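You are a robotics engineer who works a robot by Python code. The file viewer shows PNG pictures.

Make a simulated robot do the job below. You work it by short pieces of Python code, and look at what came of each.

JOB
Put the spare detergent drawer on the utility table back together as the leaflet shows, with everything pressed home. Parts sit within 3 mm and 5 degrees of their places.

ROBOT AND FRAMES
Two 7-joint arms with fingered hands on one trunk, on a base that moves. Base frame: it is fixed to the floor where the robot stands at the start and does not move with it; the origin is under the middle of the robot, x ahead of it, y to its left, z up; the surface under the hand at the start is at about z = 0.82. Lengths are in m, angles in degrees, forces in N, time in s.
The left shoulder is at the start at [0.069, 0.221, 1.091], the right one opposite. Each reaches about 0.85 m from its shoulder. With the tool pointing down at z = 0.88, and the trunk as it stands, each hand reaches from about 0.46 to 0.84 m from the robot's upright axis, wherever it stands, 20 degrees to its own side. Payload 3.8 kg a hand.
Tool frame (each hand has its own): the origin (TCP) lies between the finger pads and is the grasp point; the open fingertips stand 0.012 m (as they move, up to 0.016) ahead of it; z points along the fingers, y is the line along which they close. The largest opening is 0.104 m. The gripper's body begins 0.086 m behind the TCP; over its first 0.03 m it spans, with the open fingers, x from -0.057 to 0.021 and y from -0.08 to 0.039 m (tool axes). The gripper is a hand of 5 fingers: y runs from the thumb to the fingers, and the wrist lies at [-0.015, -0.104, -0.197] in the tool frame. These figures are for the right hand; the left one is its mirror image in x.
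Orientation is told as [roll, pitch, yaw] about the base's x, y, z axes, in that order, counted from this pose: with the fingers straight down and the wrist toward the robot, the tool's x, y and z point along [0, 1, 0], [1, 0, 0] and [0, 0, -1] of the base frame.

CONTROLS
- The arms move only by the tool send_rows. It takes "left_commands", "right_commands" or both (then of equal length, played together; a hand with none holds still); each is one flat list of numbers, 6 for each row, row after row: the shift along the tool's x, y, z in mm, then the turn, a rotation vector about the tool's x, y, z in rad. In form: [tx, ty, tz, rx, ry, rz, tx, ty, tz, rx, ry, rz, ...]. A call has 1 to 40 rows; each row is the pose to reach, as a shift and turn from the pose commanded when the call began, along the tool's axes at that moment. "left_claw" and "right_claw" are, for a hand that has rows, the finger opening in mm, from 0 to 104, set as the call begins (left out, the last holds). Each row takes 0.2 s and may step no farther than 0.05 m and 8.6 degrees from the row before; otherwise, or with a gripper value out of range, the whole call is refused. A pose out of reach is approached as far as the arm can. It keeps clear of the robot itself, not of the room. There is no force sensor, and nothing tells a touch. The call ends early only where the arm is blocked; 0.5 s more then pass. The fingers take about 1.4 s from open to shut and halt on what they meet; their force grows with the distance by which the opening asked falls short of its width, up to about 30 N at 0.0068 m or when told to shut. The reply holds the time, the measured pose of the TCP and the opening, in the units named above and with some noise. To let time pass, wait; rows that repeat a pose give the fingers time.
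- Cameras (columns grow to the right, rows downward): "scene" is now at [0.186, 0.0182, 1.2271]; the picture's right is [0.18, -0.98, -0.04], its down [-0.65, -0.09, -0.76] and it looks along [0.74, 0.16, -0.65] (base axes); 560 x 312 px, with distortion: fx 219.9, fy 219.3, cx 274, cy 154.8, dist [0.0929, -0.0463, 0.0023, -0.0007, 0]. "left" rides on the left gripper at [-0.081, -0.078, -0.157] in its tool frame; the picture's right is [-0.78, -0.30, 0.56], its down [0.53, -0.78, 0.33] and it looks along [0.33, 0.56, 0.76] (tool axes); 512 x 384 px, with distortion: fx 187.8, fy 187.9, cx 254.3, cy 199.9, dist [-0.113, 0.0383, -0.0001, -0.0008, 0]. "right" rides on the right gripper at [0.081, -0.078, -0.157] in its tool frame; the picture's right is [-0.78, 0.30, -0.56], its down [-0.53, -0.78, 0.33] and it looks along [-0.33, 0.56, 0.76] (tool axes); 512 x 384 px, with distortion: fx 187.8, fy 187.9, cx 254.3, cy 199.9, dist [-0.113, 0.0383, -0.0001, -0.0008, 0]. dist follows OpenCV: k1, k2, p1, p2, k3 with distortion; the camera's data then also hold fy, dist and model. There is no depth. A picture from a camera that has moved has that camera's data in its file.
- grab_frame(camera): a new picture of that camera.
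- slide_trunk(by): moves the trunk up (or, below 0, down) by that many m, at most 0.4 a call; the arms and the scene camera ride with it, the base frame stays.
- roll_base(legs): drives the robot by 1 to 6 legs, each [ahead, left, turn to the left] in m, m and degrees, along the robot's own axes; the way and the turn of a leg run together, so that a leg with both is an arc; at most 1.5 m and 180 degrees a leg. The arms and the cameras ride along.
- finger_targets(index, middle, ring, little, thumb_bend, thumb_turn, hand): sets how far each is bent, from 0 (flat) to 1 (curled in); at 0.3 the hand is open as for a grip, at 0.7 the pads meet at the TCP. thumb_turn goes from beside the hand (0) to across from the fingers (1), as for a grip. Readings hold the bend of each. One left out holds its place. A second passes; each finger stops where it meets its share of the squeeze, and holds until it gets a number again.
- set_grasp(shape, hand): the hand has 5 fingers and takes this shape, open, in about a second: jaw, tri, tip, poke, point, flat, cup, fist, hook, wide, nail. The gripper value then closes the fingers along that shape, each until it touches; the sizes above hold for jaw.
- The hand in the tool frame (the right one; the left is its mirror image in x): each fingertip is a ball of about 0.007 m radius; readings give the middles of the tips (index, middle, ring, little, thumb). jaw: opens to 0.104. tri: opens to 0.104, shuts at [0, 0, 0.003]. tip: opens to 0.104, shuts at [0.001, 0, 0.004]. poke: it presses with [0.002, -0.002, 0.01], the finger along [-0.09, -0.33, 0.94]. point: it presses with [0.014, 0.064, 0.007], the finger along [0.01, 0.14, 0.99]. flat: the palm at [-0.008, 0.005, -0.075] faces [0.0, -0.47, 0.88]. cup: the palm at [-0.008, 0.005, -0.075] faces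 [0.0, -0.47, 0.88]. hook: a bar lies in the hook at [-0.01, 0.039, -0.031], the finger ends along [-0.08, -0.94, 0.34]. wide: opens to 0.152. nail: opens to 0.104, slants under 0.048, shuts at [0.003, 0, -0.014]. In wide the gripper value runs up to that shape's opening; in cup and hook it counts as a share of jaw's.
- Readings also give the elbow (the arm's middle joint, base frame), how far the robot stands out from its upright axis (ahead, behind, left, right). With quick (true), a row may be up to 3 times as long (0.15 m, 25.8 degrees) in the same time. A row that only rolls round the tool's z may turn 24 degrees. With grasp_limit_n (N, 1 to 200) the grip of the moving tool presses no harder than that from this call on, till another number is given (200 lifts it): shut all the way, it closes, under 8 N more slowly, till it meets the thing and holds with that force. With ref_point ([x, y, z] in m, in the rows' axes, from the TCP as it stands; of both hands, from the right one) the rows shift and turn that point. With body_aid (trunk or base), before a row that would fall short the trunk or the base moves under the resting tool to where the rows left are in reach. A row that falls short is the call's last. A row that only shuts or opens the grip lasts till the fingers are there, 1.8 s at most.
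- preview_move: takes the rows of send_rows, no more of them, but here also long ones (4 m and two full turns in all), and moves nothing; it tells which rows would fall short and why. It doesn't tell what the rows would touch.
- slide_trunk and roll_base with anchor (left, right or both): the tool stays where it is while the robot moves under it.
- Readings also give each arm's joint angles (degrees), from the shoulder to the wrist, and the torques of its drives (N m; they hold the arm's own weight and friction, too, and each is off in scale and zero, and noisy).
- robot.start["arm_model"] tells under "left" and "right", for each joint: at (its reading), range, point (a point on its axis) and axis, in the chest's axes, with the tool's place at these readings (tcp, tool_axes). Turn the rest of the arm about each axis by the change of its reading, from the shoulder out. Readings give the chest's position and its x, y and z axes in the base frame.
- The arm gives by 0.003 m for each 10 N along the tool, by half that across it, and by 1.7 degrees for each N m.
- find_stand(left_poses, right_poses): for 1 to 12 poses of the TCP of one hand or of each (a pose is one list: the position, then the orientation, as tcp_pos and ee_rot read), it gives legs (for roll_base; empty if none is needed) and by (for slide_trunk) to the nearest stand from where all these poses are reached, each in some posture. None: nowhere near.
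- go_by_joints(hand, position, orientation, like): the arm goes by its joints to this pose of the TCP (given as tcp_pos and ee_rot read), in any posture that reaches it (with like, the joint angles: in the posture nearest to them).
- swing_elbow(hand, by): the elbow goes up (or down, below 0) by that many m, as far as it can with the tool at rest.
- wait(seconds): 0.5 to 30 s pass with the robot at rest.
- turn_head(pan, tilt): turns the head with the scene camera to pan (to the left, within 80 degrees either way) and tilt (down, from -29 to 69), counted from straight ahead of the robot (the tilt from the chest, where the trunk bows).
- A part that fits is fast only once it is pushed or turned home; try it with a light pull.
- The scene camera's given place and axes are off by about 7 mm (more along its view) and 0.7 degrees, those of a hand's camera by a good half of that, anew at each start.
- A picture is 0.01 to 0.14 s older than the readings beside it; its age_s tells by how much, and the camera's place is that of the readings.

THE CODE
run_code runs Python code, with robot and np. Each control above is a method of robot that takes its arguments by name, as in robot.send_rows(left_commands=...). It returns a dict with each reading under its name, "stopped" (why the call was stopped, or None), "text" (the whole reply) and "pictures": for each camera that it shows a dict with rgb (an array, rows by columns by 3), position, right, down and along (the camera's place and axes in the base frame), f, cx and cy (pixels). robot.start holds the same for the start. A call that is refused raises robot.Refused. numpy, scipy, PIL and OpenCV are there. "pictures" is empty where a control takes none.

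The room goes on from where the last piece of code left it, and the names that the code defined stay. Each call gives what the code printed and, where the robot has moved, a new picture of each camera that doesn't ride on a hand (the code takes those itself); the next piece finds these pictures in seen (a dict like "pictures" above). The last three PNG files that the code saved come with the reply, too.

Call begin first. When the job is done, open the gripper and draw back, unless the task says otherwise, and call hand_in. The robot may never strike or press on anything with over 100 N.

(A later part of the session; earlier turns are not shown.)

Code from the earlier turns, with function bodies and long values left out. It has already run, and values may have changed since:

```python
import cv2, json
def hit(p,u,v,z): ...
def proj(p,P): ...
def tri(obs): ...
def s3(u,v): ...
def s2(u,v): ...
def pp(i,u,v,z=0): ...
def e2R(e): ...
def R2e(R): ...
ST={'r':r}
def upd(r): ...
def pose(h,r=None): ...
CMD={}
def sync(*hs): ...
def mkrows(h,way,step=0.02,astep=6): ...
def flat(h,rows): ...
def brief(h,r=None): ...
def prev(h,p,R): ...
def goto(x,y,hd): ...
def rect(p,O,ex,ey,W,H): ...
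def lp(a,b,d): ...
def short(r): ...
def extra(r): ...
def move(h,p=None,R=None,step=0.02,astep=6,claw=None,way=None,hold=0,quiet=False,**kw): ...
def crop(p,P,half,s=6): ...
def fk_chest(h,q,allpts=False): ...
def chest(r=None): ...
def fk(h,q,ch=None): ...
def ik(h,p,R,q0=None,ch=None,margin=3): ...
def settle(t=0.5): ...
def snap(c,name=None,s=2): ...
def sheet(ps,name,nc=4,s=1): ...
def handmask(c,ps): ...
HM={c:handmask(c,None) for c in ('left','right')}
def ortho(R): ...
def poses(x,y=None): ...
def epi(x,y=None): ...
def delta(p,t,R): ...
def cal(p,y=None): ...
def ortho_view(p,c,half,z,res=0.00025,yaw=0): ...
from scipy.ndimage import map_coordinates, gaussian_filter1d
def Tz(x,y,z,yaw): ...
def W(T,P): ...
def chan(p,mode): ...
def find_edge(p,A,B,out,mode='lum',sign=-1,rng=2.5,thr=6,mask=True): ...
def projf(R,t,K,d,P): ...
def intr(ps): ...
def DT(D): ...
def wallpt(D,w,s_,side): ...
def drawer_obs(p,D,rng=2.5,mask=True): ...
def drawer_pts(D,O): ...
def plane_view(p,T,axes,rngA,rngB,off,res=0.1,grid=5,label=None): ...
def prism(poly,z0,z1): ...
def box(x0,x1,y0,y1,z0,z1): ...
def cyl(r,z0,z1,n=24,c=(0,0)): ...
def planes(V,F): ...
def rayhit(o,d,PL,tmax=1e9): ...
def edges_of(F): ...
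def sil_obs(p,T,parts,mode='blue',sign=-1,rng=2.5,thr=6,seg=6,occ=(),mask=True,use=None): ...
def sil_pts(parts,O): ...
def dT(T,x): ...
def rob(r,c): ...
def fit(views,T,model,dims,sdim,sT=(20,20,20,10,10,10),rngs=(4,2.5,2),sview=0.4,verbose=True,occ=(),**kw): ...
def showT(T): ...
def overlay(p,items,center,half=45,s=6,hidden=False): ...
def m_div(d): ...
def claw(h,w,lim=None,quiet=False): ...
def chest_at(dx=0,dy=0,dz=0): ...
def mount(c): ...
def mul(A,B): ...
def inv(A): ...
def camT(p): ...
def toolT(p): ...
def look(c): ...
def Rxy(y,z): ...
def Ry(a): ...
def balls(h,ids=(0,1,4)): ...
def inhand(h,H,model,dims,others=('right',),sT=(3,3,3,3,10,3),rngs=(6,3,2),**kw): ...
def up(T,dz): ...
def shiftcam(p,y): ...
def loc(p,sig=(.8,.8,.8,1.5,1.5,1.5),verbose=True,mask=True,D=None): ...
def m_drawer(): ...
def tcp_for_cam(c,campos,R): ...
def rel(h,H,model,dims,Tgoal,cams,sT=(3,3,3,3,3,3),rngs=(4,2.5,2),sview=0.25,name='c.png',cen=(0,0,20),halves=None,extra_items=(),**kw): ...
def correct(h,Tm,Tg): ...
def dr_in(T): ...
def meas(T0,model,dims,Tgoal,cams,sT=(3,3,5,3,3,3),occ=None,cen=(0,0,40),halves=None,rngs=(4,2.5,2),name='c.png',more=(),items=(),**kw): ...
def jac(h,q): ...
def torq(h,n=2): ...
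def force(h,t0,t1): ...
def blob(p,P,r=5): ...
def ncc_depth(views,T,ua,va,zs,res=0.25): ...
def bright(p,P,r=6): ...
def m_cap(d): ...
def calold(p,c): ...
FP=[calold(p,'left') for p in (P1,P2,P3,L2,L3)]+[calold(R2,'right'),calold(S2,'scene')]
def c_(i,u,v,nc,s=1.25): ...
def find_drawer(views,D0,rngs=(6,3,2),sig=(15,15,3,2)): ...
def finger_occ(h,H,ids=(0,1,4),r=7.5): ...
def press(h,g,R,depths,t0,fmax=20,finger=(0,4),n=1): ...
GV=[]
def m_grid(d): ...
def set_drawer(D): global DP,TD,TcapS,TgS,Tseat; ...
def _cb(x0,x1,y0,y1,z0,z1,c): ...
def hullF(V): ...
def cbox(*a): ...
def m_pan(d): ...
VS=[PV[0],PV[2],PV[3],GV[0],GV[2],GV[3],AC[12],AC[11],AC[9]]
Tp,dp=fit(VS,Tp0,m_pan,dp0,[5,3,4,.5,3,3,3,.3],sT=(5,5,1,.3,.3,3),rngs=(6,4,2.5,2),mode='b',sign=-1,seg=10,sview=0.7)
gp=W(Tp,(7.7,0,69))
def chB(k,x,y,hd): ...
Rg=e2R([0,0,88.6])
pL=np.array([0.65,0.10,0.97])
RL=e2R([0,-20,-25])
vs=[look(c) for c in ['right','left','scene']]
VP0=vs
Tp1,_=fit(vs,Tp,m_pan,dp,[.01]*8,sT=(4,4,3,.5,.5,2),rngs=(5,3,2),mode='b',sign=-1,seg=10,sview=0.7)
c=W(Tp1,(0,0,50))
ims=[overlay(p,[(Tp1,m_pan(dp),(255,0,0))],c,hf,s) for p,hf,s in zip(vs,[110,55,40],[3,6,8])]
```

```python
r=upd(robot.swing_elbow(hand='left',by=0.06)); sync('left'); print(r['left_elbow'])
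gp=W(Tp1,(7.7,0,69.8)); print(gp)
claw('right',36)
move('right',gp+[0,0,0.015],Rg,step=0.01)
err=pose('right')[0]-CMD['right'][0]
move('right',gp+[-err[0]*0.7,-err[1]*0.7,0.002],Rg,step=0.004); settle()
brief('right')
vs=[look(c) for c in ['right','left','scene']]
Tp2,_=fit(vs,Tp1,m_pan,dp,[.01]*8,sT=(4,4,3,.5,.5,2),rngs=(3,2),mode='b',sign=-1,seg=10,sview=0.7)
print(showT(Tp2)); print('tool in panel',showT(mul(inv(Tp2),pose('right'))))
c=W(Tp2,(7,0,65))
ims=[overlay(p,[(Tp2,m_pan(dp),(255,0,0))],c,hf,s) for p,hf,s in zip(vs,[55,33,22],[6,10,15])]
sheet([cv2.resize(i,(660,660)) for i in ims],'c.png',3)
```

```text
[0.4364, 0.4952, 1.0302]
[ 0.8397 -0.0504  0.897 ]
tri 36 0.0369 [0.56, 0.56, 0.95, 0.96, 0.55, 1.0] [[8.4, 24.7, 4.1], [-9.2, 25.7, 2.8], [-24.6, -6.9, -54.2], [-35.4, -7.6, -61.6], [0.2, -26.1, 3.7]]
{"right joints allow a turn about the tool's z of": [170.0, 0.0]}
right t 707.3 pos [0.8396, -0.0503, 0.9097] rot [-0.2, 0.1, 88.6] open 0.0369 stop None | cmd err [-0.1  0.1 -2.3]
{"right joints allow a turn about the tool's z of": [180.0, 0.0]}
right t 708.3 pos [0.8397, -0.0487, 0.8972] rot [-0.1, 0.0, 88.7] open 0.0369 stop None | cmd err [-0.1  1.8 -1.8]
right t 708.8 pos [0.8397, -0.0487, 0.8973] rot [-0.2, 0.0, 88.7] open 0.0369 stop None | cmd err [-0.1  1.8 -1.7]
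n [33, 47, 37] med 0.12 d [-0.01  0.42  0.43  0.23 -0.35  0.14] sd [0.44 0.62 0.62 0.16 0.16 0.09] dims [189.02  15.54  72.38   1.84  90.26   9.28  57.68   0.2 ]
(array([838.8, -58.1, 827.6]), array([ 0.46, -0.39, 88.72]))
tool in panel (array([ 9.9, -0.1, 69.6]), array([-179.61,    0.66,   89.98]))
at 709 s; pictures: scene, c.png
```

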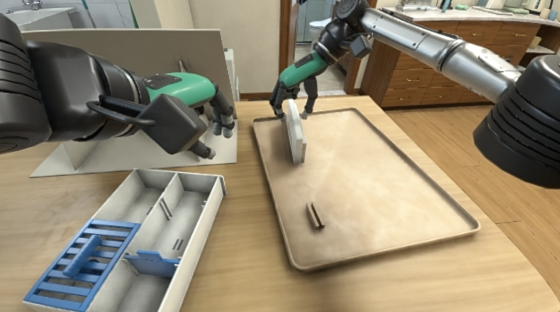

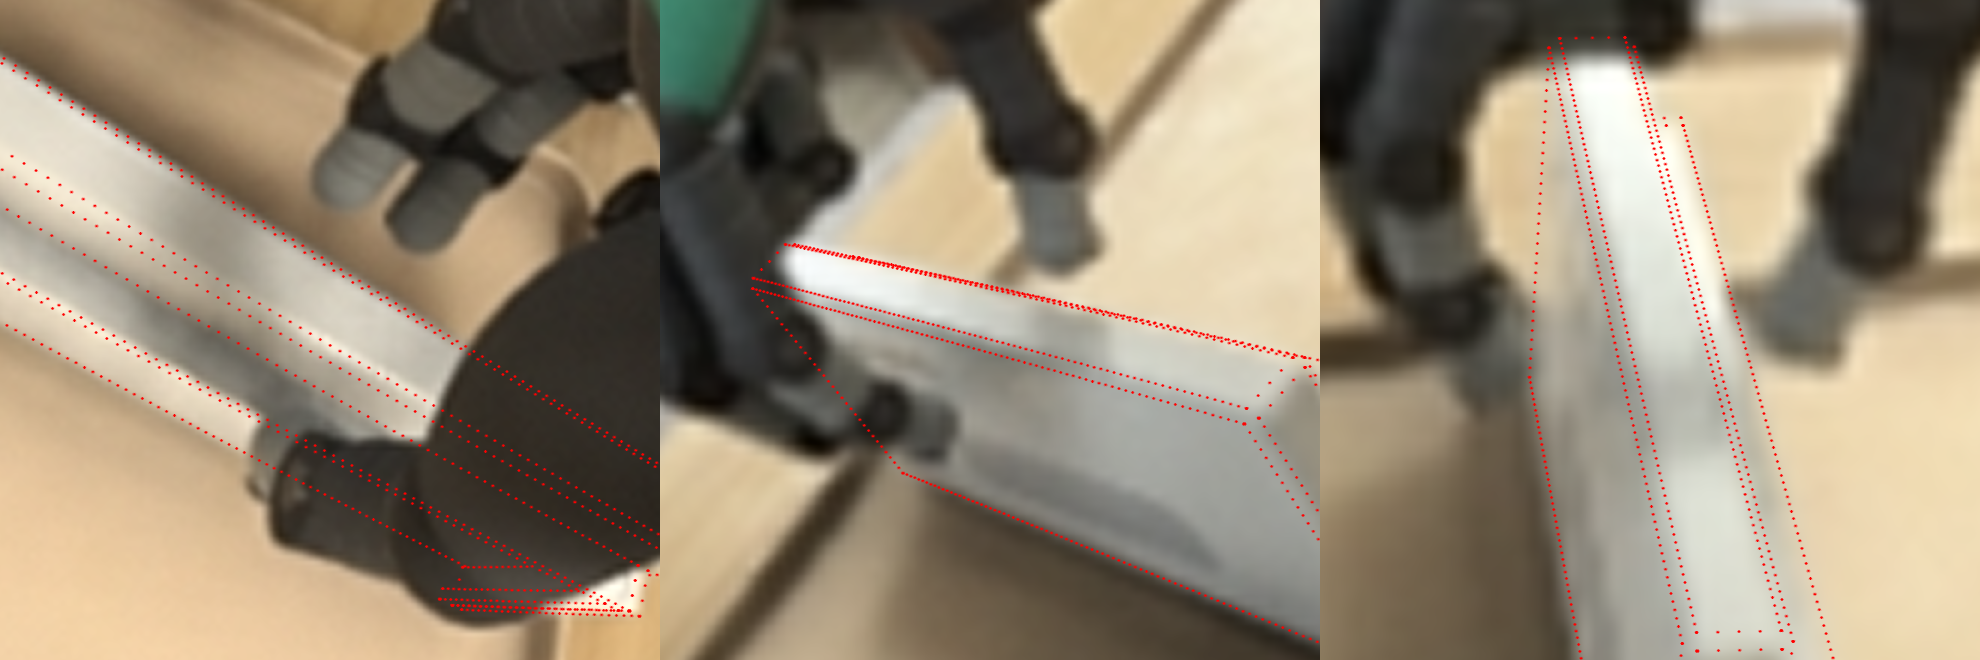

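```python
move('right',CMD['right'][0]+[0,-0.0017,0],Rg,step=0.002)
claw('right',20); 
claw('right',0,lim=8); settle(0.5)
print(ST['r']['right_opening'],np.array(ST['r']['right_fingertips'])[[0,1,4]])
Gp=CMD['right']
t0=torq('right',2)
press('right',Gp[0],Gp[1],[-1.5,-3,-5],t0,fmax=8)
vs=[look(c) for c in ['right','left','scene']]
Tp3,_=fit(vs,up(Tp2,0.004) if False else (Tp2[0]+[0,0,0.004],Tp2[1]),m_pan,dp,[.01]*8,sT=(4,4,3,2,3,2),rngs=(4,3,2),mode='b',sign=-1,seg=10,sview=0.7)
print(showT(Tp3)); print('tool in panel',showT(mul(inv(Tp3),pose('right'))))
c=W(Tp3,(7,0,55))
ims=[overlay(p,[(Tp3,m_pan(dp),(255,0,0))],c,hf,s) for p,hf,s in zip(vs,[110,55,33],[3,6,10])]
sheet([cv2.resize(i,(660,660)) for i in ims],'c.png',3)
```

```text
{"right joints allow a turn about the tool's z of": [170.0, 0.0]}
right t 709.3 pos [0.8413, -0.0515, 0.8983] rot [-0.2, 0.0, 88.7] open 0.0369 stop None | cmd err [ 1.5  0.7 -0.7]
tri 20 0.0206 [0.62, 0.63, 0.95, 0.96, 0.62, 1.0] [[8.9, 17.0, 4.3], [-8.5, 16.9, 3.6], [-24.6, -6.9, -54.2], [-35.4, -7.6, -61.6], [0.4, -17.9, 2.6]]
tri 0 0.0139 [0.66, 0.66, 1.0, 1.0, 0.65, 1.0] [[8.1, 12.7, 3.3], [-9.1, 13.6, 3.2], [-24.9, -7.5, -63.5], [-35.8, -6.7, -68.5], [-0.5, -14.1, 3.2]]
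0.0138 [[ 0.0081  0.0127  0.0033]
 [-0.0091  0.0136  0.0032]
 [-0.0011 -0.0139  0.0019]]
-1.5 z 898.8 lag [ 0.4 -0.3 -1.7] F [ 0.2  0.1 -0. ] tips [[8.6, 12.9, 4.2], [-1.1, -13.9, 1.9]]
-3 z 900.8 lag [-0.2  0.3 -1.2] F [ 0.   0.5 -0.4] tips [[8.6, 12.9, 4.2], [-1.1, -13.9, 1.9]]
-5 z 901.4 lag [ 0.5 -0.8 -2.6] F [0.  0.2 0.2] tips [[8.3, 12.5, 3.8], [-0.7, -13.7, 3.1]]
n [34, 56, 35] med 0.16 d [-0.18 -0.97 -0.06 -0.88 -1.27 -0.56] sd [0.44 0.63 0.6  0.16 0.17 0.09] dims [189.02  15.54  72.38   1.84  90.26   9.28  57.68   0.2 ]
(array([839.8, -58.3, 831.6]), array([-0.41, -1.66, 88.17]))
tool in panel (array([ 7.3, -0.8, 69.6]), array([-178.35,   -0.33,   90.53]))
at 719 s; pictures: scene, c.png
```

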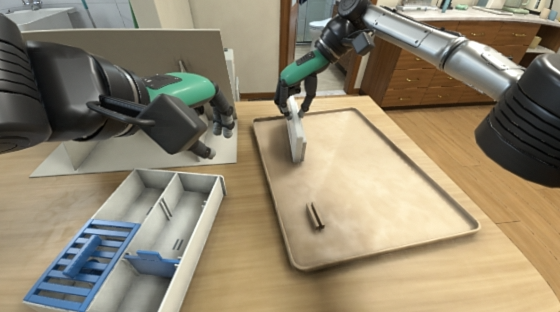

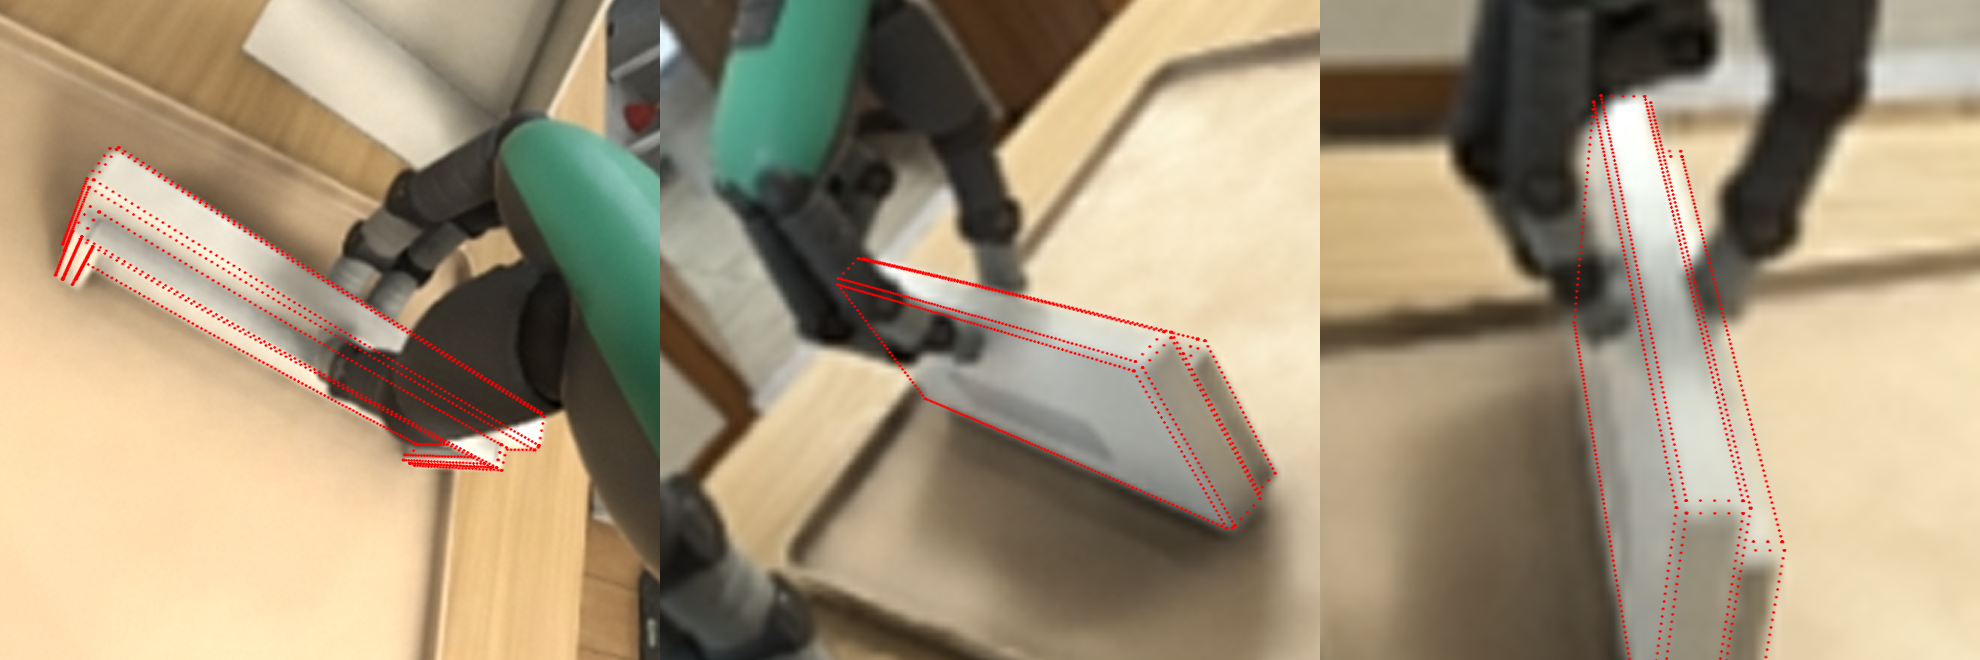

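```python
def pan_inhand(H,others=('left',),show=True,halves=(110,55,40),name='c.png',rngs=(4,3,2)):
    vs=[look('right')]+[look(c) for c in others]
    T,_=fit(vs,mul(toolT(vs[0]),H),m_pan,dp,[.01]*8,sT=(3,3,3,3,5,3),rngs=rngs,mode='b',sign=-1,seg=10,sview=0.5)
    H=mul(inv(toolT(vs[0])),T); print('world',showT(T),'tool in panel',showT(inv(H)),'open',ST['r']['right_opening'])
    if show:
        c=W(T,(7,0,40))
        sheet([cv2.resize(overlay(p,[(T,m_pan(dp),(255,0,0))],c,hf,int(round(330/hf))),(660,660)) for p,hf in zip(vs,halves)],name,3)
    return H,T,vs
Hp=mul(inv(pose('right')),Tp3)
settle(6)
Hp,T,vs=pan_inhand(Hp,('left','scene'),show=False)
move('right',Gp[0]+[0,0,0.02],step=0.004)
settle(3)
Hp,T,vs=pan_inhand(Hp,('left','scene'))
```

```text
n [33, 53, 35] med 0.18 d [-4.49 -0.27  0.46  0.18  2.42  1.58] sd [0.33 0.49 0.51 0.17 0.16 0.09] dims [189.02  15.54  72.38   1.84  90.26   9.28  57.68   0.2 ]
world (array([840.1, -61.1, 832. ]), array([-0.21,  0.7 , 89.63])) tool in panel (array([ 8.9, -0.6, 69.6]), array([179.23,  -0.16,  88.96])) open 0.0139
{"right joints allow a turn about the tool's z of": [170.0, 0.0]}
right t 725.6 pos [0.8394, -0.0522, 0.9181] rot [-0.2, 0.1, 88.6] open 0.013 stop None | cmd err [-0.4  0.  -0.9]
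n [34, 26, 35] med 0.18 d [ 1.6   1.23  0.04  0.98 -1.4  -0.12] sd [0.36 0.5  0.52 0.17 0.18 0.11] dims [189.02  15.54  72.38   1.84  90.26   9.28  57.68   0.2 ]
world (array([837.9, -59.5, 847.7]), array([ 0.79, -0.67, 89.47])) tool in panel (array([ 9. , -0.7, 69.4]), array([-179.38,    0.84,   89.09])) open 0.0131
at 729 s; pictures: scene, c.png
```

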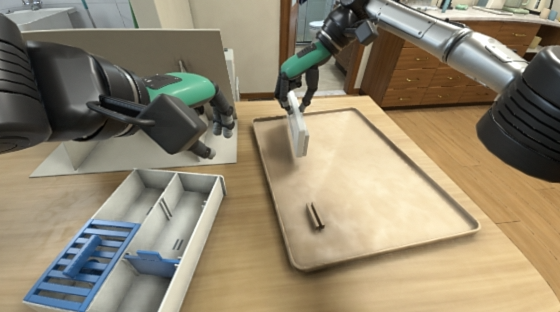

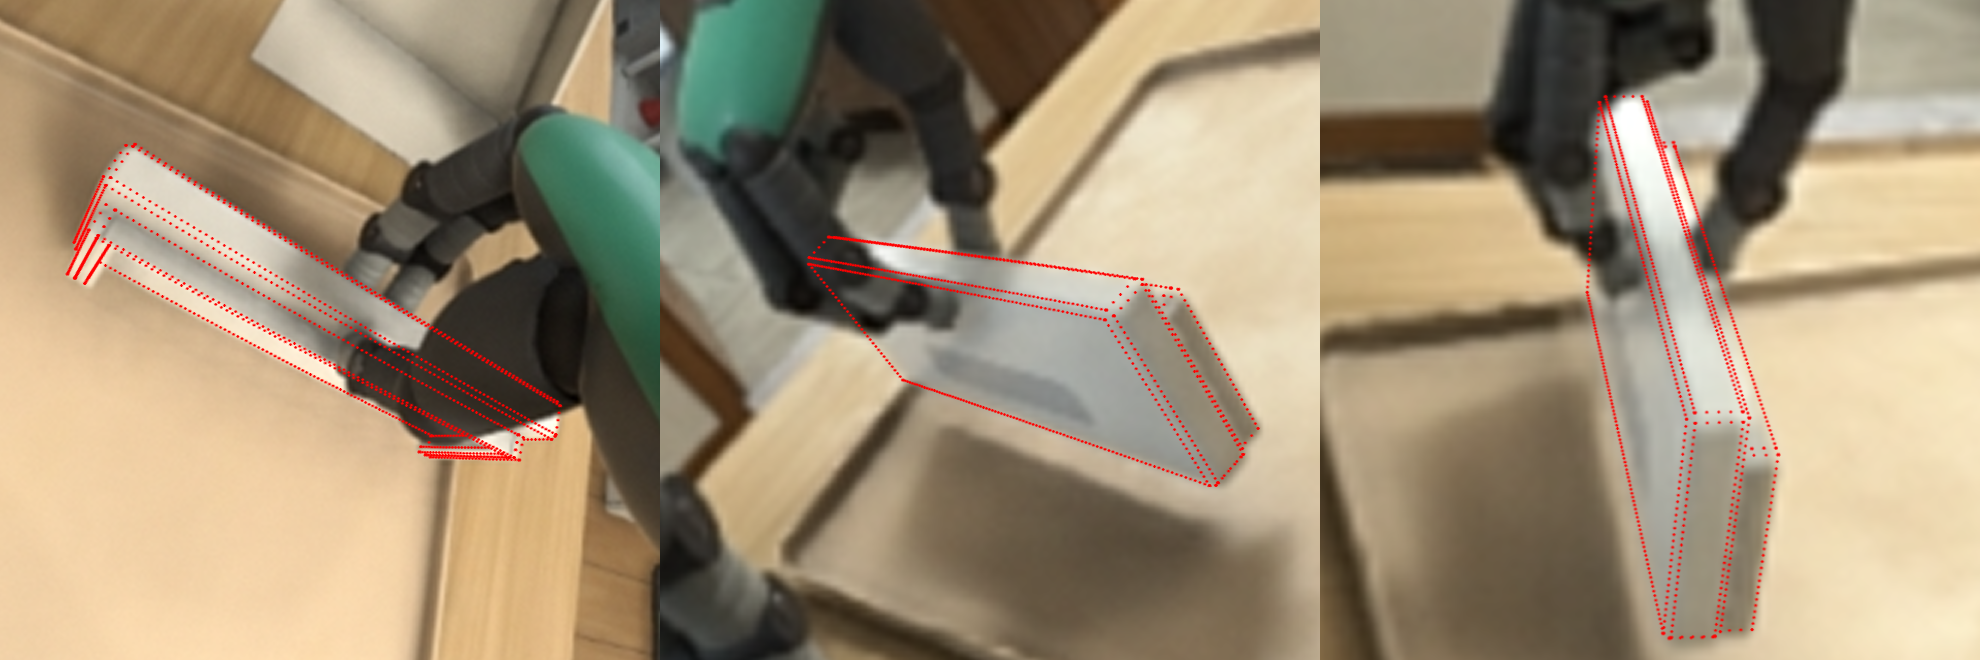

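```python
move('right',np.array([0.76,-0.12,0.925]),[0,0,75],step=0.01,astep=3); print(ST['r']['right_elbow'])
r=upd(robot.slide_trunk(by=0.06,anchor='right')); sync(); print(r['stopped'],r['right_elbow'],r['left_elbow'],r['right_tcp_pos'],r['left_tcp_pos'],r['chest position'])
Hp,T,vs=pan_inhand(Hp,('left','scene'),show=False)
for yw in (45,15,-11):
    move('right',np.array([0.74,-0.14,0.925]),[0,0,yw],step=0.01,astep=3); print(ST['r']['right_elbow'],ST['r']['right_joint angles'])
    if ST['r']['right_elbow'][2]<0.97: break
Hp,T,vs=pan_inhand(Hp,('left','scene'),halves=(110,66,55))
```

```text
{"right joints allow a turn about the tool's z of": [210.0, -70.0]}
right t 731.4 pos [0.7596, -0.1196, 0.9223] rot [0.1, -0.1, 74.9] open 0.0131 stop None | cmd err [-0.4  0.4 -2.7]
[0.457, -0.3738, 1.0719]
None [0.4452, -0.3582, 1.124] [0.4311, 0.4583, 1.0109] [0.7615, -0.1188, 0.9226] [0.6514, 0.1006, 1.0299] [0.1859, 0.0501, 1.1141]
n [33, 24, 26] med 0.19 d [-0.47 -2.09 -2.86 -2.25  0.58 -0.89] sd [0.33 0.49 0.64 0.25 0.21 0.13] dims [189.02  15.54  72.38   1.84  90.26   9.28  57.68   0.2 ]
world (array([ 759.7, -126.6,  850. ]), array([-1.24, -0.17, 74.99])) tool in panel (array([ 8.7, -1.3, 72.4]), array([-179.94,   -1.41,   89.98])) open 0.0134
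{"right joints allow a turn about the tool's z of": [200.0, -110.0]}
right t 735.5 pos [0.7397, -0.1409, 0.9252] rot [0.0, -0.2, 45.2] open 0.0133 stop None | cmd err [-0.3 -0.9  0.2]
[0.399, -0.4051, 1.1394] [114.4, 58.5, -104.5, 97.3, 102.5, -49.5, -9.5]
{"right joints allow a turn about the tool's z of": [170.0, -140.0]}
right t 737.9 pos [0.7395, -0.1414, 0.9252] rot [-0.3, 0.0, 14.9] open 0.0133 stop None | cmd err [-0.5 -1.4  0.2]
[0.3979, -0.402, 1.1584] [119.6, 57.5, -110.0, 106.8, 74.7, -53.7, 41.5]
{"right joints allow a turn about the tool's z of": [140.0, -160.0]}
right t 740.1 pos [0.738, -0.1411, 0.927] rot [-0.2, -0.1, -10.9] open 0.0133 stop None | cmd err [-2.  -1.1  2. ]
[0.4197, -0.3822, 1.1684] [120.3, 51.6, -110.6, 108.4, 63.9, -68.5, 74.6]
n [14, 20, 20] med 0.21 d [-6.91 -0.29  3.21  0.57  6.4   0.58] sd [0.91 0.45 0.67 0.33 0.79 0.35] dims [189.02  15.54  72.38   1.84  90.26   9.28  57.68   0.2 ]
world (array([ 723.5, -139.8,  857.3]), array([ -0.98,   6.25, -10.45])) tool in panel (array([ 7.8, -0.4, 70.5]), array([173.65,  -0.87,  89.53])) open 0.0133
at 740 s; pictures: scene, c.png
```

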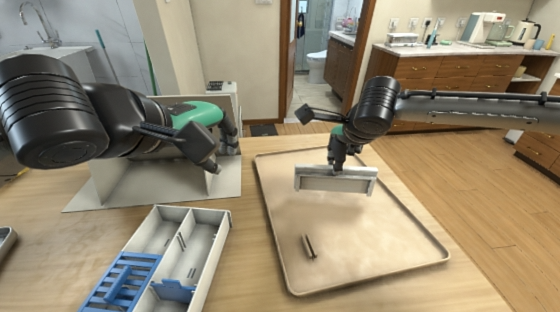

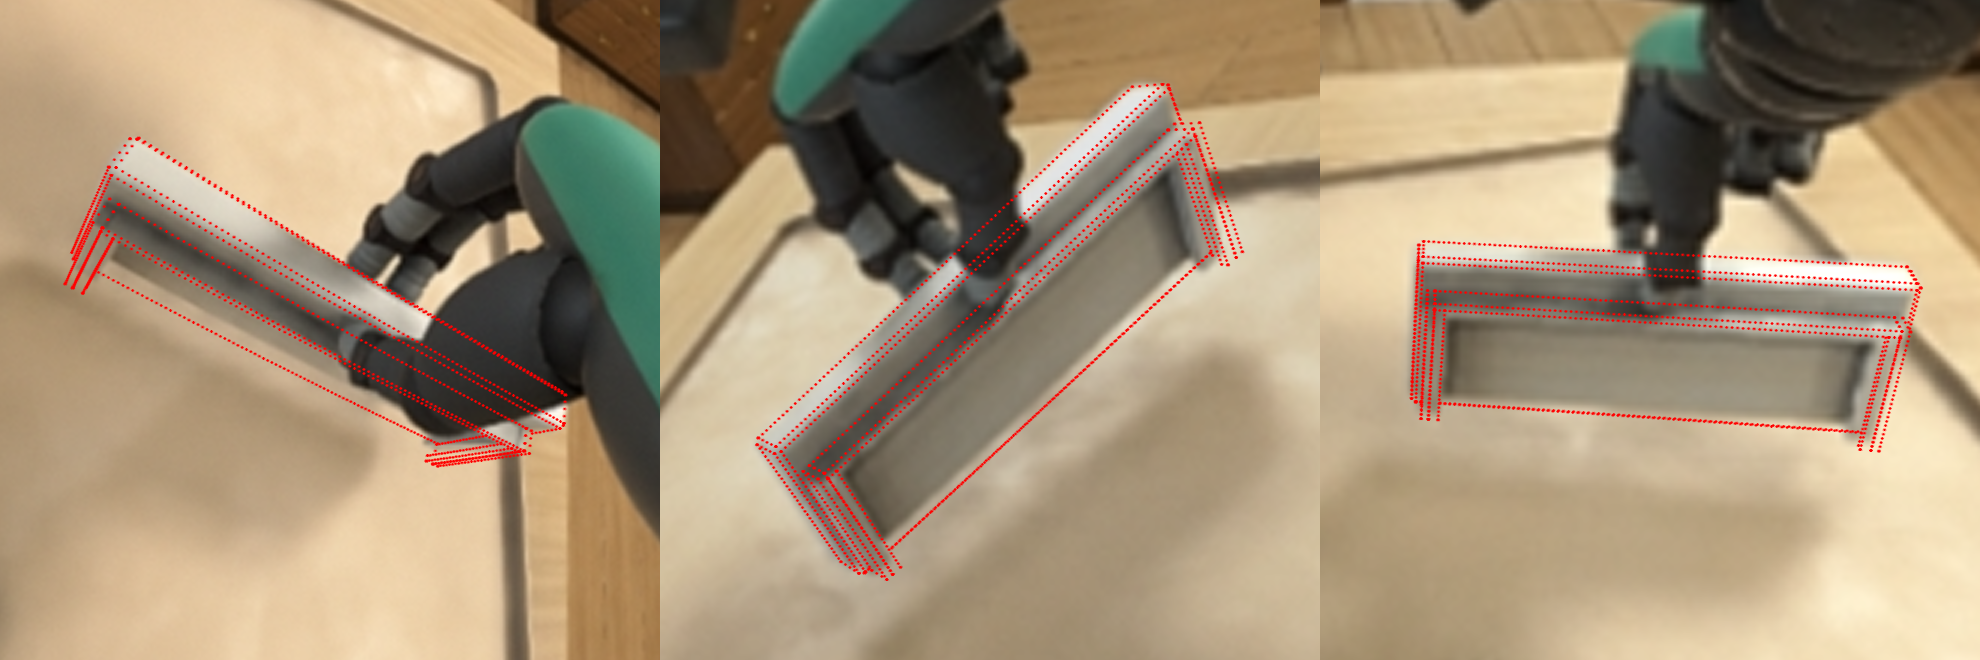

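```python
_find_edge0=find_edge if '_find_edge0' not in globals() else _find_edge0
_chan0=chan if '_chan0' not in globals() else _chan0
def chan(p,mode):
    if mode in('rgb','rgbc'):
        if '_lin' not in p: p['_lin']=((p['rgb'].astype(np.float32)/255)**2.2).astype(np.float32)
        return p['_lin']
    return _chan0(p,mode)
def find_edge(p,A,B,out,mode='lum',sign=-1,rng=2.5,thr=6,mask=True):
    if mode not in('rgb','rgbc'): return _find_edge0(p,A,B,out,mode,sign,rng,thr,mask)
    Mid=(A+B)/2
    if (Mid-p['position'])@p['along']<0.4*np.linalg.norm(Mid-p['position']): return None
    a,b,o,m=proj(p,[A,B,Mid+out*1e-3,Mid]); d=b-a
    if np.linalg.norm(d)<1.5: return None
    n=np.array([-d[1],d[0]])/np.linalg.norm(d)
    if n@(o-m)<0: n=-n
    H,Wd=p['rgb'].shape[:2]
    for z in (a,b):
        if not(5<z[0]<Wd-6 and 5<z[1]<H-6): return None
        if mask is True and p['cam']!='scene' and HM[p['cam']][int(z[1]),int(z[0])]: return None
    ss=np.arange(-rng-2,rng+2.01,0.1); pts=proj(p,A+(B-A)*np.linspace(0,1,9)[:,None])
    G=pts[:,None,:]+ss[None,:,None]*n
    pr=np.maximum(cv2.remap(chan(p,mode),G[...,0].astype(np.float32),G[...,1].astype(np.float32),cv2.INTER_CUBIC).mean(0),1e-3)
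    g=np.linalg.norm(gaussian_filter1d(pr,4,order=1,mode='nearest',axis=0),axis=1)*10
    gam=255*pr**(1/2.2); best=None
    for k in range(20,len(g)-20):
        if g[k]>g[k-1] and g[k]>=g[k+1]:
            ci,co=gam[k-15],gam[k+15]; con=np.linalg.norm(ci-co)
            if con<2.5*thr or min(ci.mean(),co.mean())<75: continue
            ch=(ci[2]-ci[0])/(ci[2]+ci[0])-(co[2]-co[0])/(co[2]+co[0])
            if mode=='rgbc' and ch<0.025: continue
            sc=(ch if mode=='rgbc' else con)*np.exp(-0.5*(ss[k]/(0.9*rng))**2)
            if best is None or sc>best[0]: best=(sc,k,con)
    if best is None: return None
    return m+n*ss[best[1]],n,best[2]
Tp,dp1=fit(VS+VP0,Tp1,m_pan,dp,[5,3,4,.5,3,3,3,.3],sT=(5,5,1,.3,.3,3),rngs=(3,2),mode='rgbc',seg=10,sview=0.7)
print(showT(Tp)); dp=dp1
def pan_inhand(H,others=('left',),show=True,halves=(110,55,40),name='c.png',rngs=(5,3,2),vs=None):
    vs=vs or [look('right')]+[look(c) for c in others]
    T,_=fit(vs,mul(toolT(vs[0]),H),m_pan,dp,[.01]*8,sT=(3,3,3,3,5,3),rngs=rngs,mode='rgbc',seg=10,sview=0.5,verbose=show)
    H=mul(inv(toolT(vs[0])),T); print('t',ST['r']['t'],'world',*showT(T),'tool in panel',*showT(inv(H)),'open',ST['r']['right_opening'])
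    if show:
        c=W(T,(7,0,40))
        sheet([cv2.resize(overlay(p,[(T,m_pan(dp),(255,0,0))],c,hf,int(round(330/hf))),(660,660)) for p,hf in zip(vs,halves)],name,3)
    return H,T,vs
H0=inv((np.array([8.5,-0.6,69.5])*1e-3,e2R([0,0,0])))
Hp=H0
for i in range(7):
    settle(1); Hp,T,vs=pan_inhand(Hp,('left','scene'),show=(i==6),halves=(110,66,55))
```

```text
n [50, 29, 29, 32, 31, 21, 40, 46, 31, 33, 44, 32] med 0.09 d [-0.66  0.3  -0.05 -0.07  0.05  0.11] sd [0.27 0.32 0.4  0.09 0.11 0.04] dims [189.13  15.19  72.01   1.91  90.44   9.1   56.69   0.19]
(array([838.9, -58.7, 827.2]), array([ 0.16,  0.02, 88.7 ]))
t 741.1 world [ 730.5 -140.4  856.5] [ -1.04   0.05 -10.02] tool in panel [ 8.2 -1.3 70. ] [179.86  -0.88  89.2 ] open 0.0133
t 742.1 world [ 730.4 -140.4  856.6] [ -1.04   0.07 -10.07] tool in panel [ 8.3 -1.4 70. ] [179.84  -0.88  89.25] open 0.0133
t 743.1 world [ 730.5 -140.4  856.5] [-1.01  0.03 -9.96] tool in panel [ 8.2 -1.3 70.1] [179.88  -0.86  89.14] open 0.0133
t 744.1 world [ 730.4 -140.4  856.4] [ -1.05   0.19 -10.04] tool in panel [ 8.1 -1.4 70.1] [179.72  -0.9   89.22] open 0.0133
t 745.1 world [ 730.6 -140.4  856.4] [-0.99 -0.03 -9.95] tool in panel [ 8.2 -1.3 70.1] [179.94  -0.84  89.13] open 0.0133
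t 746.1 world [ 729.6 -138.7  856.3] [  0.12   1.6  -11.11] tool in panel [ 7.5 -1.3 70.5] [178.3    0.28  90.29] open 0.0125
n [20, 28, 34] med 0.12 d [-0.46 -0.3   0.2  -0.04  0.27  0.77] sd [0.45 0.35 0.56 0.22 0.39 0.24] dims [189.13  15.19  72.01   1.91  90.44   9.1   56.69   0.19]
t 747.1 world [ 729.1 -138.9  856.5] [  0.1    1.86 -10.34] tool in panel [ 7.6 -1.1 70.3] [178.03   0.24  89.51] open 0.0125
at 747 s; pictures: scene, c.png
```

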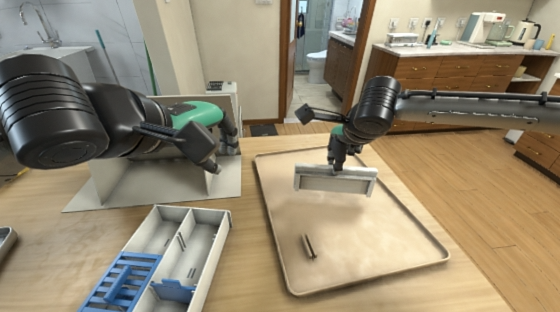

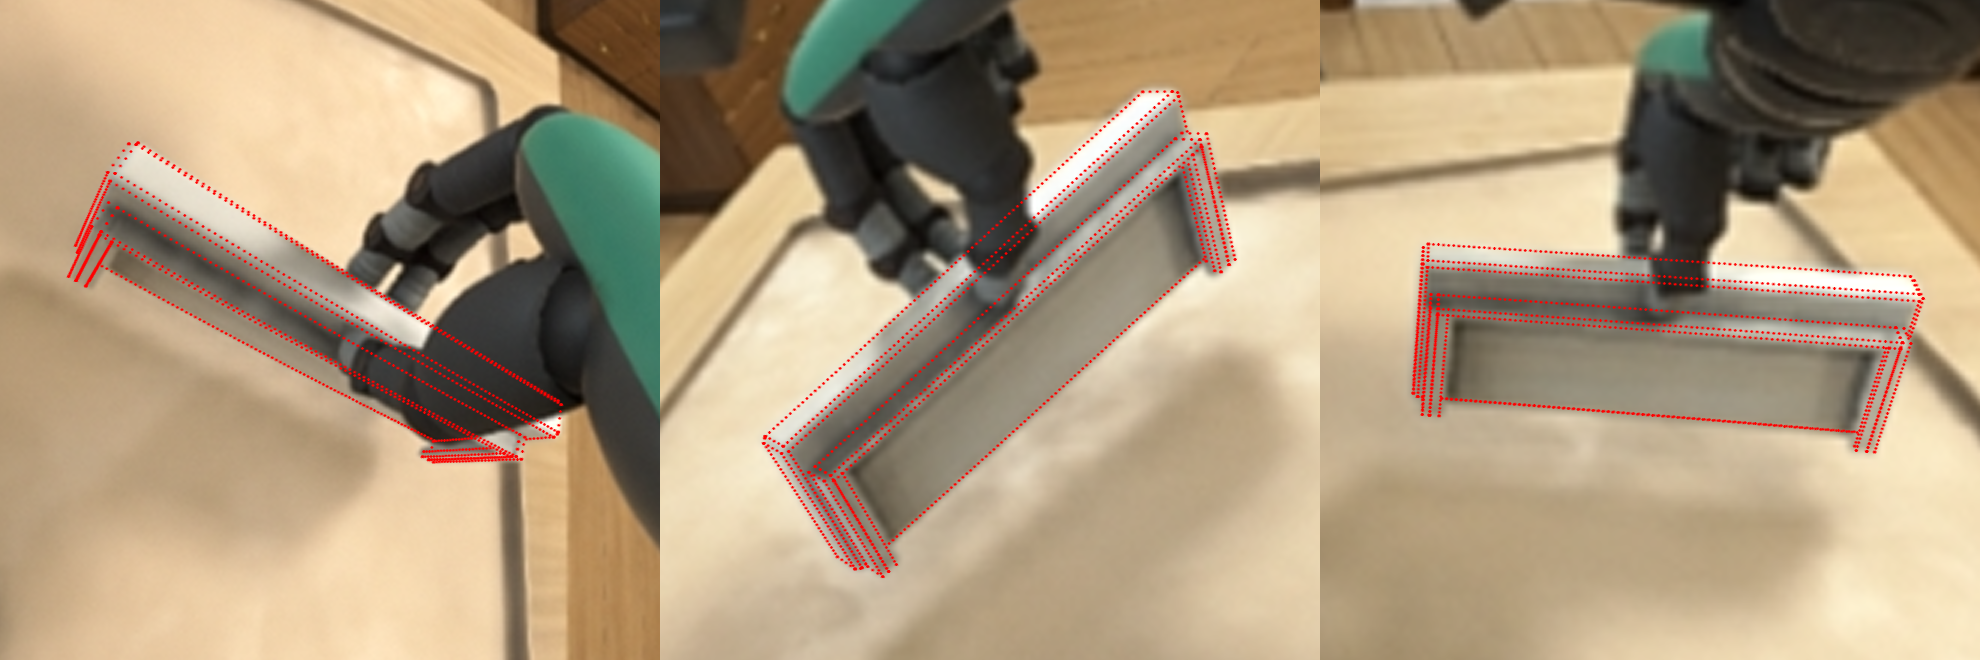

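```python
VH=vs; TH=T
# far-side pictures, re-fitted each on its own
TF=[]
for p in FP[:3]+[GV[2],GV[1]]:
    t,_=fit([p],Tp,m_pan,dp,[.01]*8,sT=(4,4,4,.5,.5,.8),rngs=(5,3,2),mode='rgbc',seg=10,sview=0.1); TF.append(t)
ims=[]
for p,t,sg in [(VH[1],TH,-1),(FP[1],TF[1],1),(FP[2],TF[2],1),(GV[1],TF[4],-1)]:
    ims.append(plane_view(p,t,(0,2),(-20,10),(-10,70),sg*82,res=0.1))
sheet(ims,'c.png',4)
ims=[]
for p,t in [(VH[2],TH),(VH[1],TH),(GV[2],TF[3]),(FP[1],TF[1])]:
    ims.append(np.hstack([plane_view(p,t,(1,2),(100,70),(-10,75),-9.1,res=0.125),plane_view(p,t,(1,2),(-70,-100),(-10,75),-9.1,res=0.125)]))
sheet(ims,'d.png',4)
```

```text
n [37] med 0.1 d [-0.64 -1.    0.34  0.04  0.03  0.17] sd [1.06 0.89 2.22 0.41 0.4  0.26] dims [189.13  15.19  72.01   1.91  90.44   9.1   56.69   0.18]
n [50] med 0.1 d [-0.61 -1.02  0.81 -0.3   0.59 -0.34] sd [0.37 0.31 0.46 0.24 0.29 0.23] dims [189.13  15.19  72.01   1.91  90.44   9.1   56.69   0.19]
n [57] med 0.09 d [-0.64 -1.28  0.16 -0.47  0.39 -0.7 ] sd [0.31 0.21 0.26 0.12 0.26 0.19] dims [189.13  15.19  72.01   1.91  90.44   9.1   56.69   0.19]
n [32] med 0.07 d [ 2.41 -0.47  0.9  -0.09  0.06  0.07] sd [1.14 0.51 0.42 0.27 0.49 0.66] dims [189.13  15.19  72.01   1.91  90.44   9.1   56.69   0.19]
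n [42] med 0.08 d [ 1.78 -1.2  -0.5  -0.1   0.11 -0.08] sd [0.7  0.97 0.3  0.15 0.42 0.23] dims [189.13  15.19  72.01   1.91  90.44   9.1   56.69   0.19]
at 747 s; pictures: c.png, d.png
```

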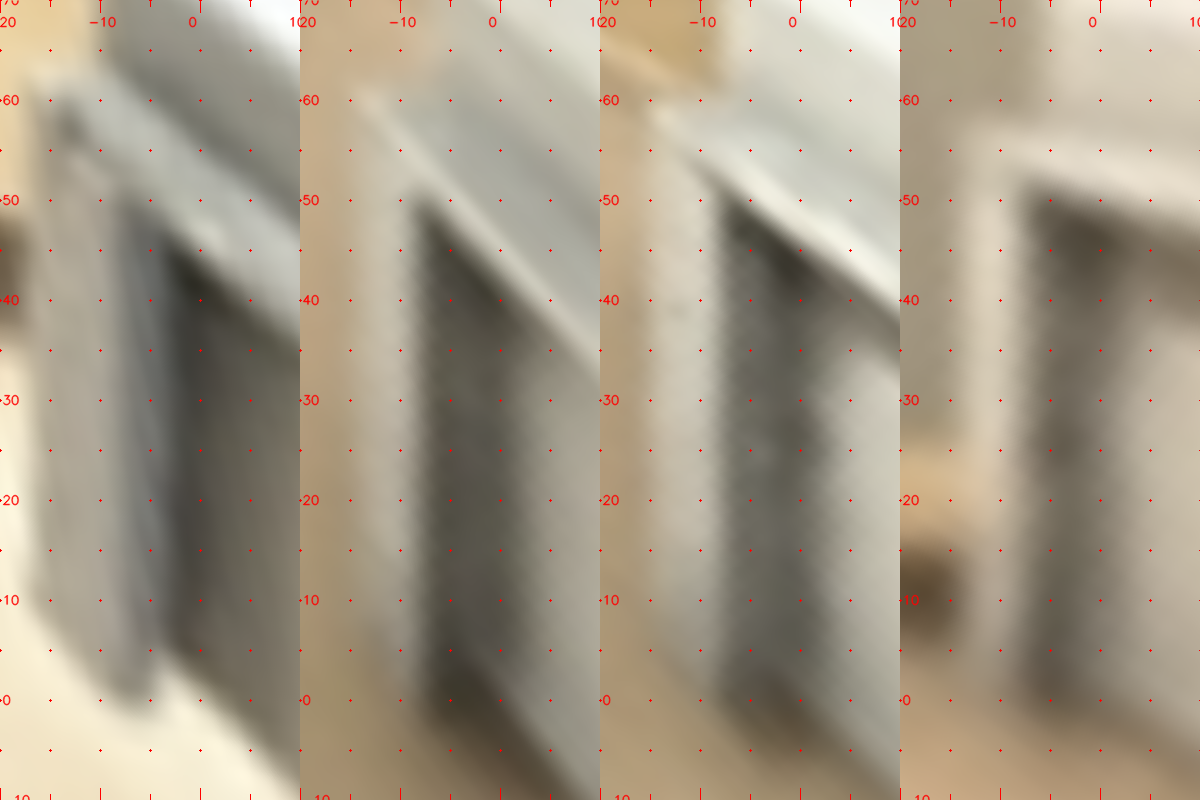

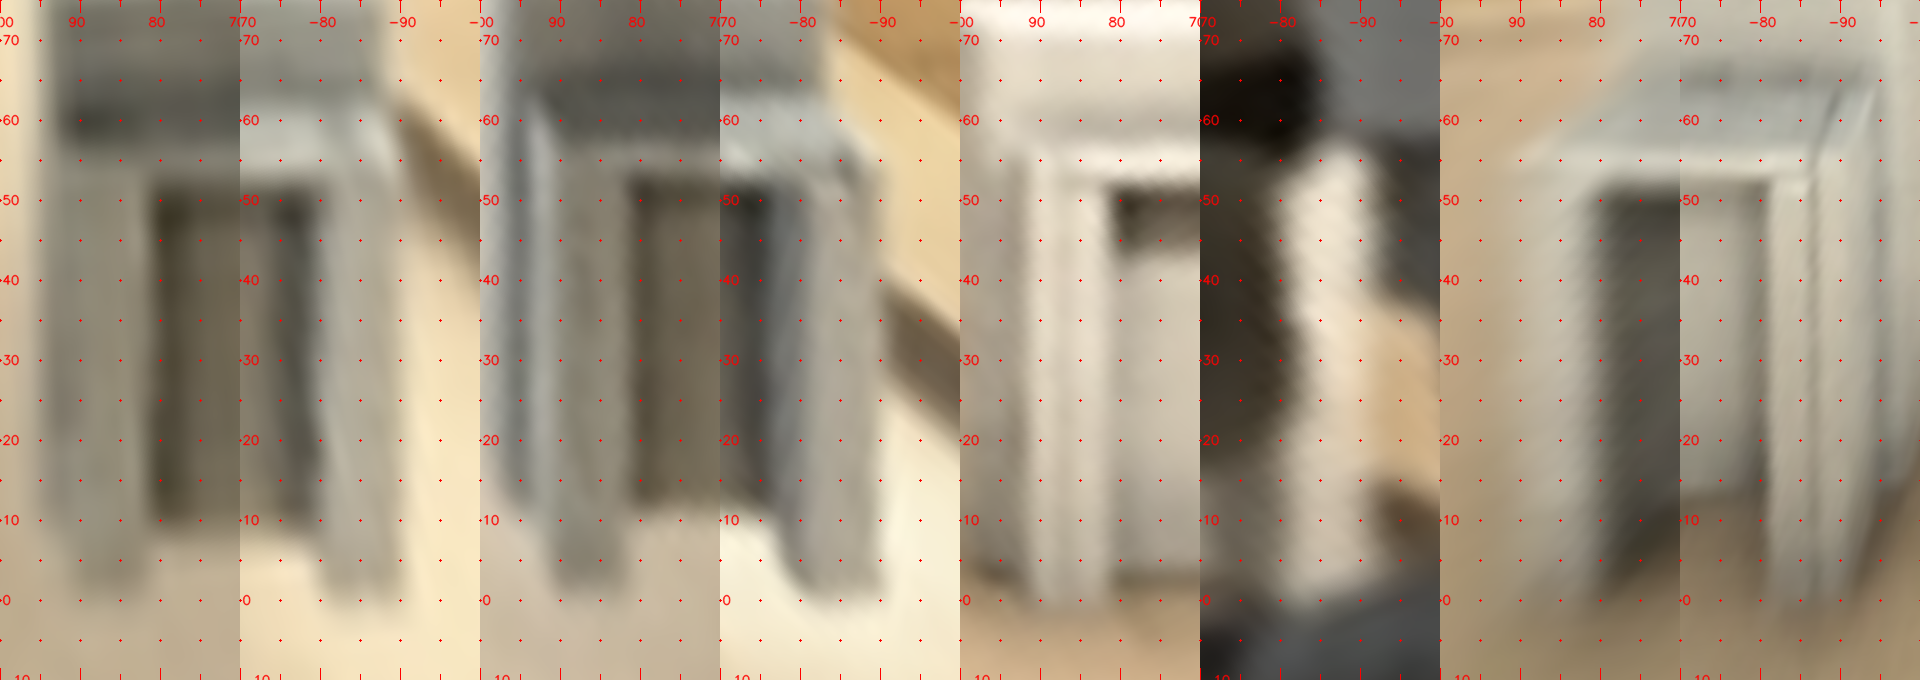

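```python
def m_pan(d):
    L,T,H,c,ro,rd,rt,rb=d
    return [cbox(0,T,-L/2,L/2,0,H,c),box(-rd,0,ro-4,ro,rb,rt),box(-rd,0,-ro,-ro+4,rb,rt),box(-rd,0,-ro+4,ro-4,rt-4,rt),
            box(-rd,-rd+4.2,81.3,ro-4,rb,rt-4),box(-rd,-rd+4.2,-ro+4,-81.3,rb,rt-4)]
move('right',np.array([0.725,-0.13,0.965]),step=0.01)
r=upd(robot.swing_elbow(hand='left',by=0.08)); sync('left')
goto(0.13,0.22,0)
r=ST['r']; print(r['right_tcp_pos'],r['left_tcp_pos'],r['right_elbow'],r['left_elbow'],r['left_joint angles'])
upd(robot.turn_head(pan=0,tilt=35))
Hp,T,vs=pan_inhand(Hp,('scene',),halves=(110,55))
print(mount('left'))
```

```text
{"right joints allow a turn about the tool's z of": [140.0, -170.0]}
right t 748.4 pos [0.7236, -0.1303, 0.9661] rot [-0.2, -0.2, -10.8] open 0.0125 stop None | cmd err [-1.4 -0.3  1.1]
None [0.1329, 0.2213, 0.2] 751.5
[0.6979, 0.0386, 0.9649] [0.6233, 0.2703, 1.0306] [0.3841, -0.2143, 1.1833] [0.3913, 0.6574, 1.088] [91.2, 52.5, -65.9, 132.4, 51.0, -71.4, 55.6]
n [31, 41] med 0.19 d [ 0.36 -1.82  0.81 -1.33 -0.72  0.06] sd [0.55 0.39 0.69 0.24 0.27 0.24] dims [189.13  15.19  72.01   1.91  90.44   9.1   56.69   0.19]
t 752.6 world [686.7  38.7 895.8] [ -1.26   1.18 -10.25] tool in panel [ 8.1 -0.9 69.4] [178.77  -1.08  89.45] open 0.0135
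(array([-0.0785, -0.0748, -0.1541]), array([[-0.7759,  0.5316,  0.3396],
       [-0.2928, -0.7803,  0.5526],
       [ 0.5588,  0.3294,  0.7611]]))
at 753 s; pictures: scene, c.png
```

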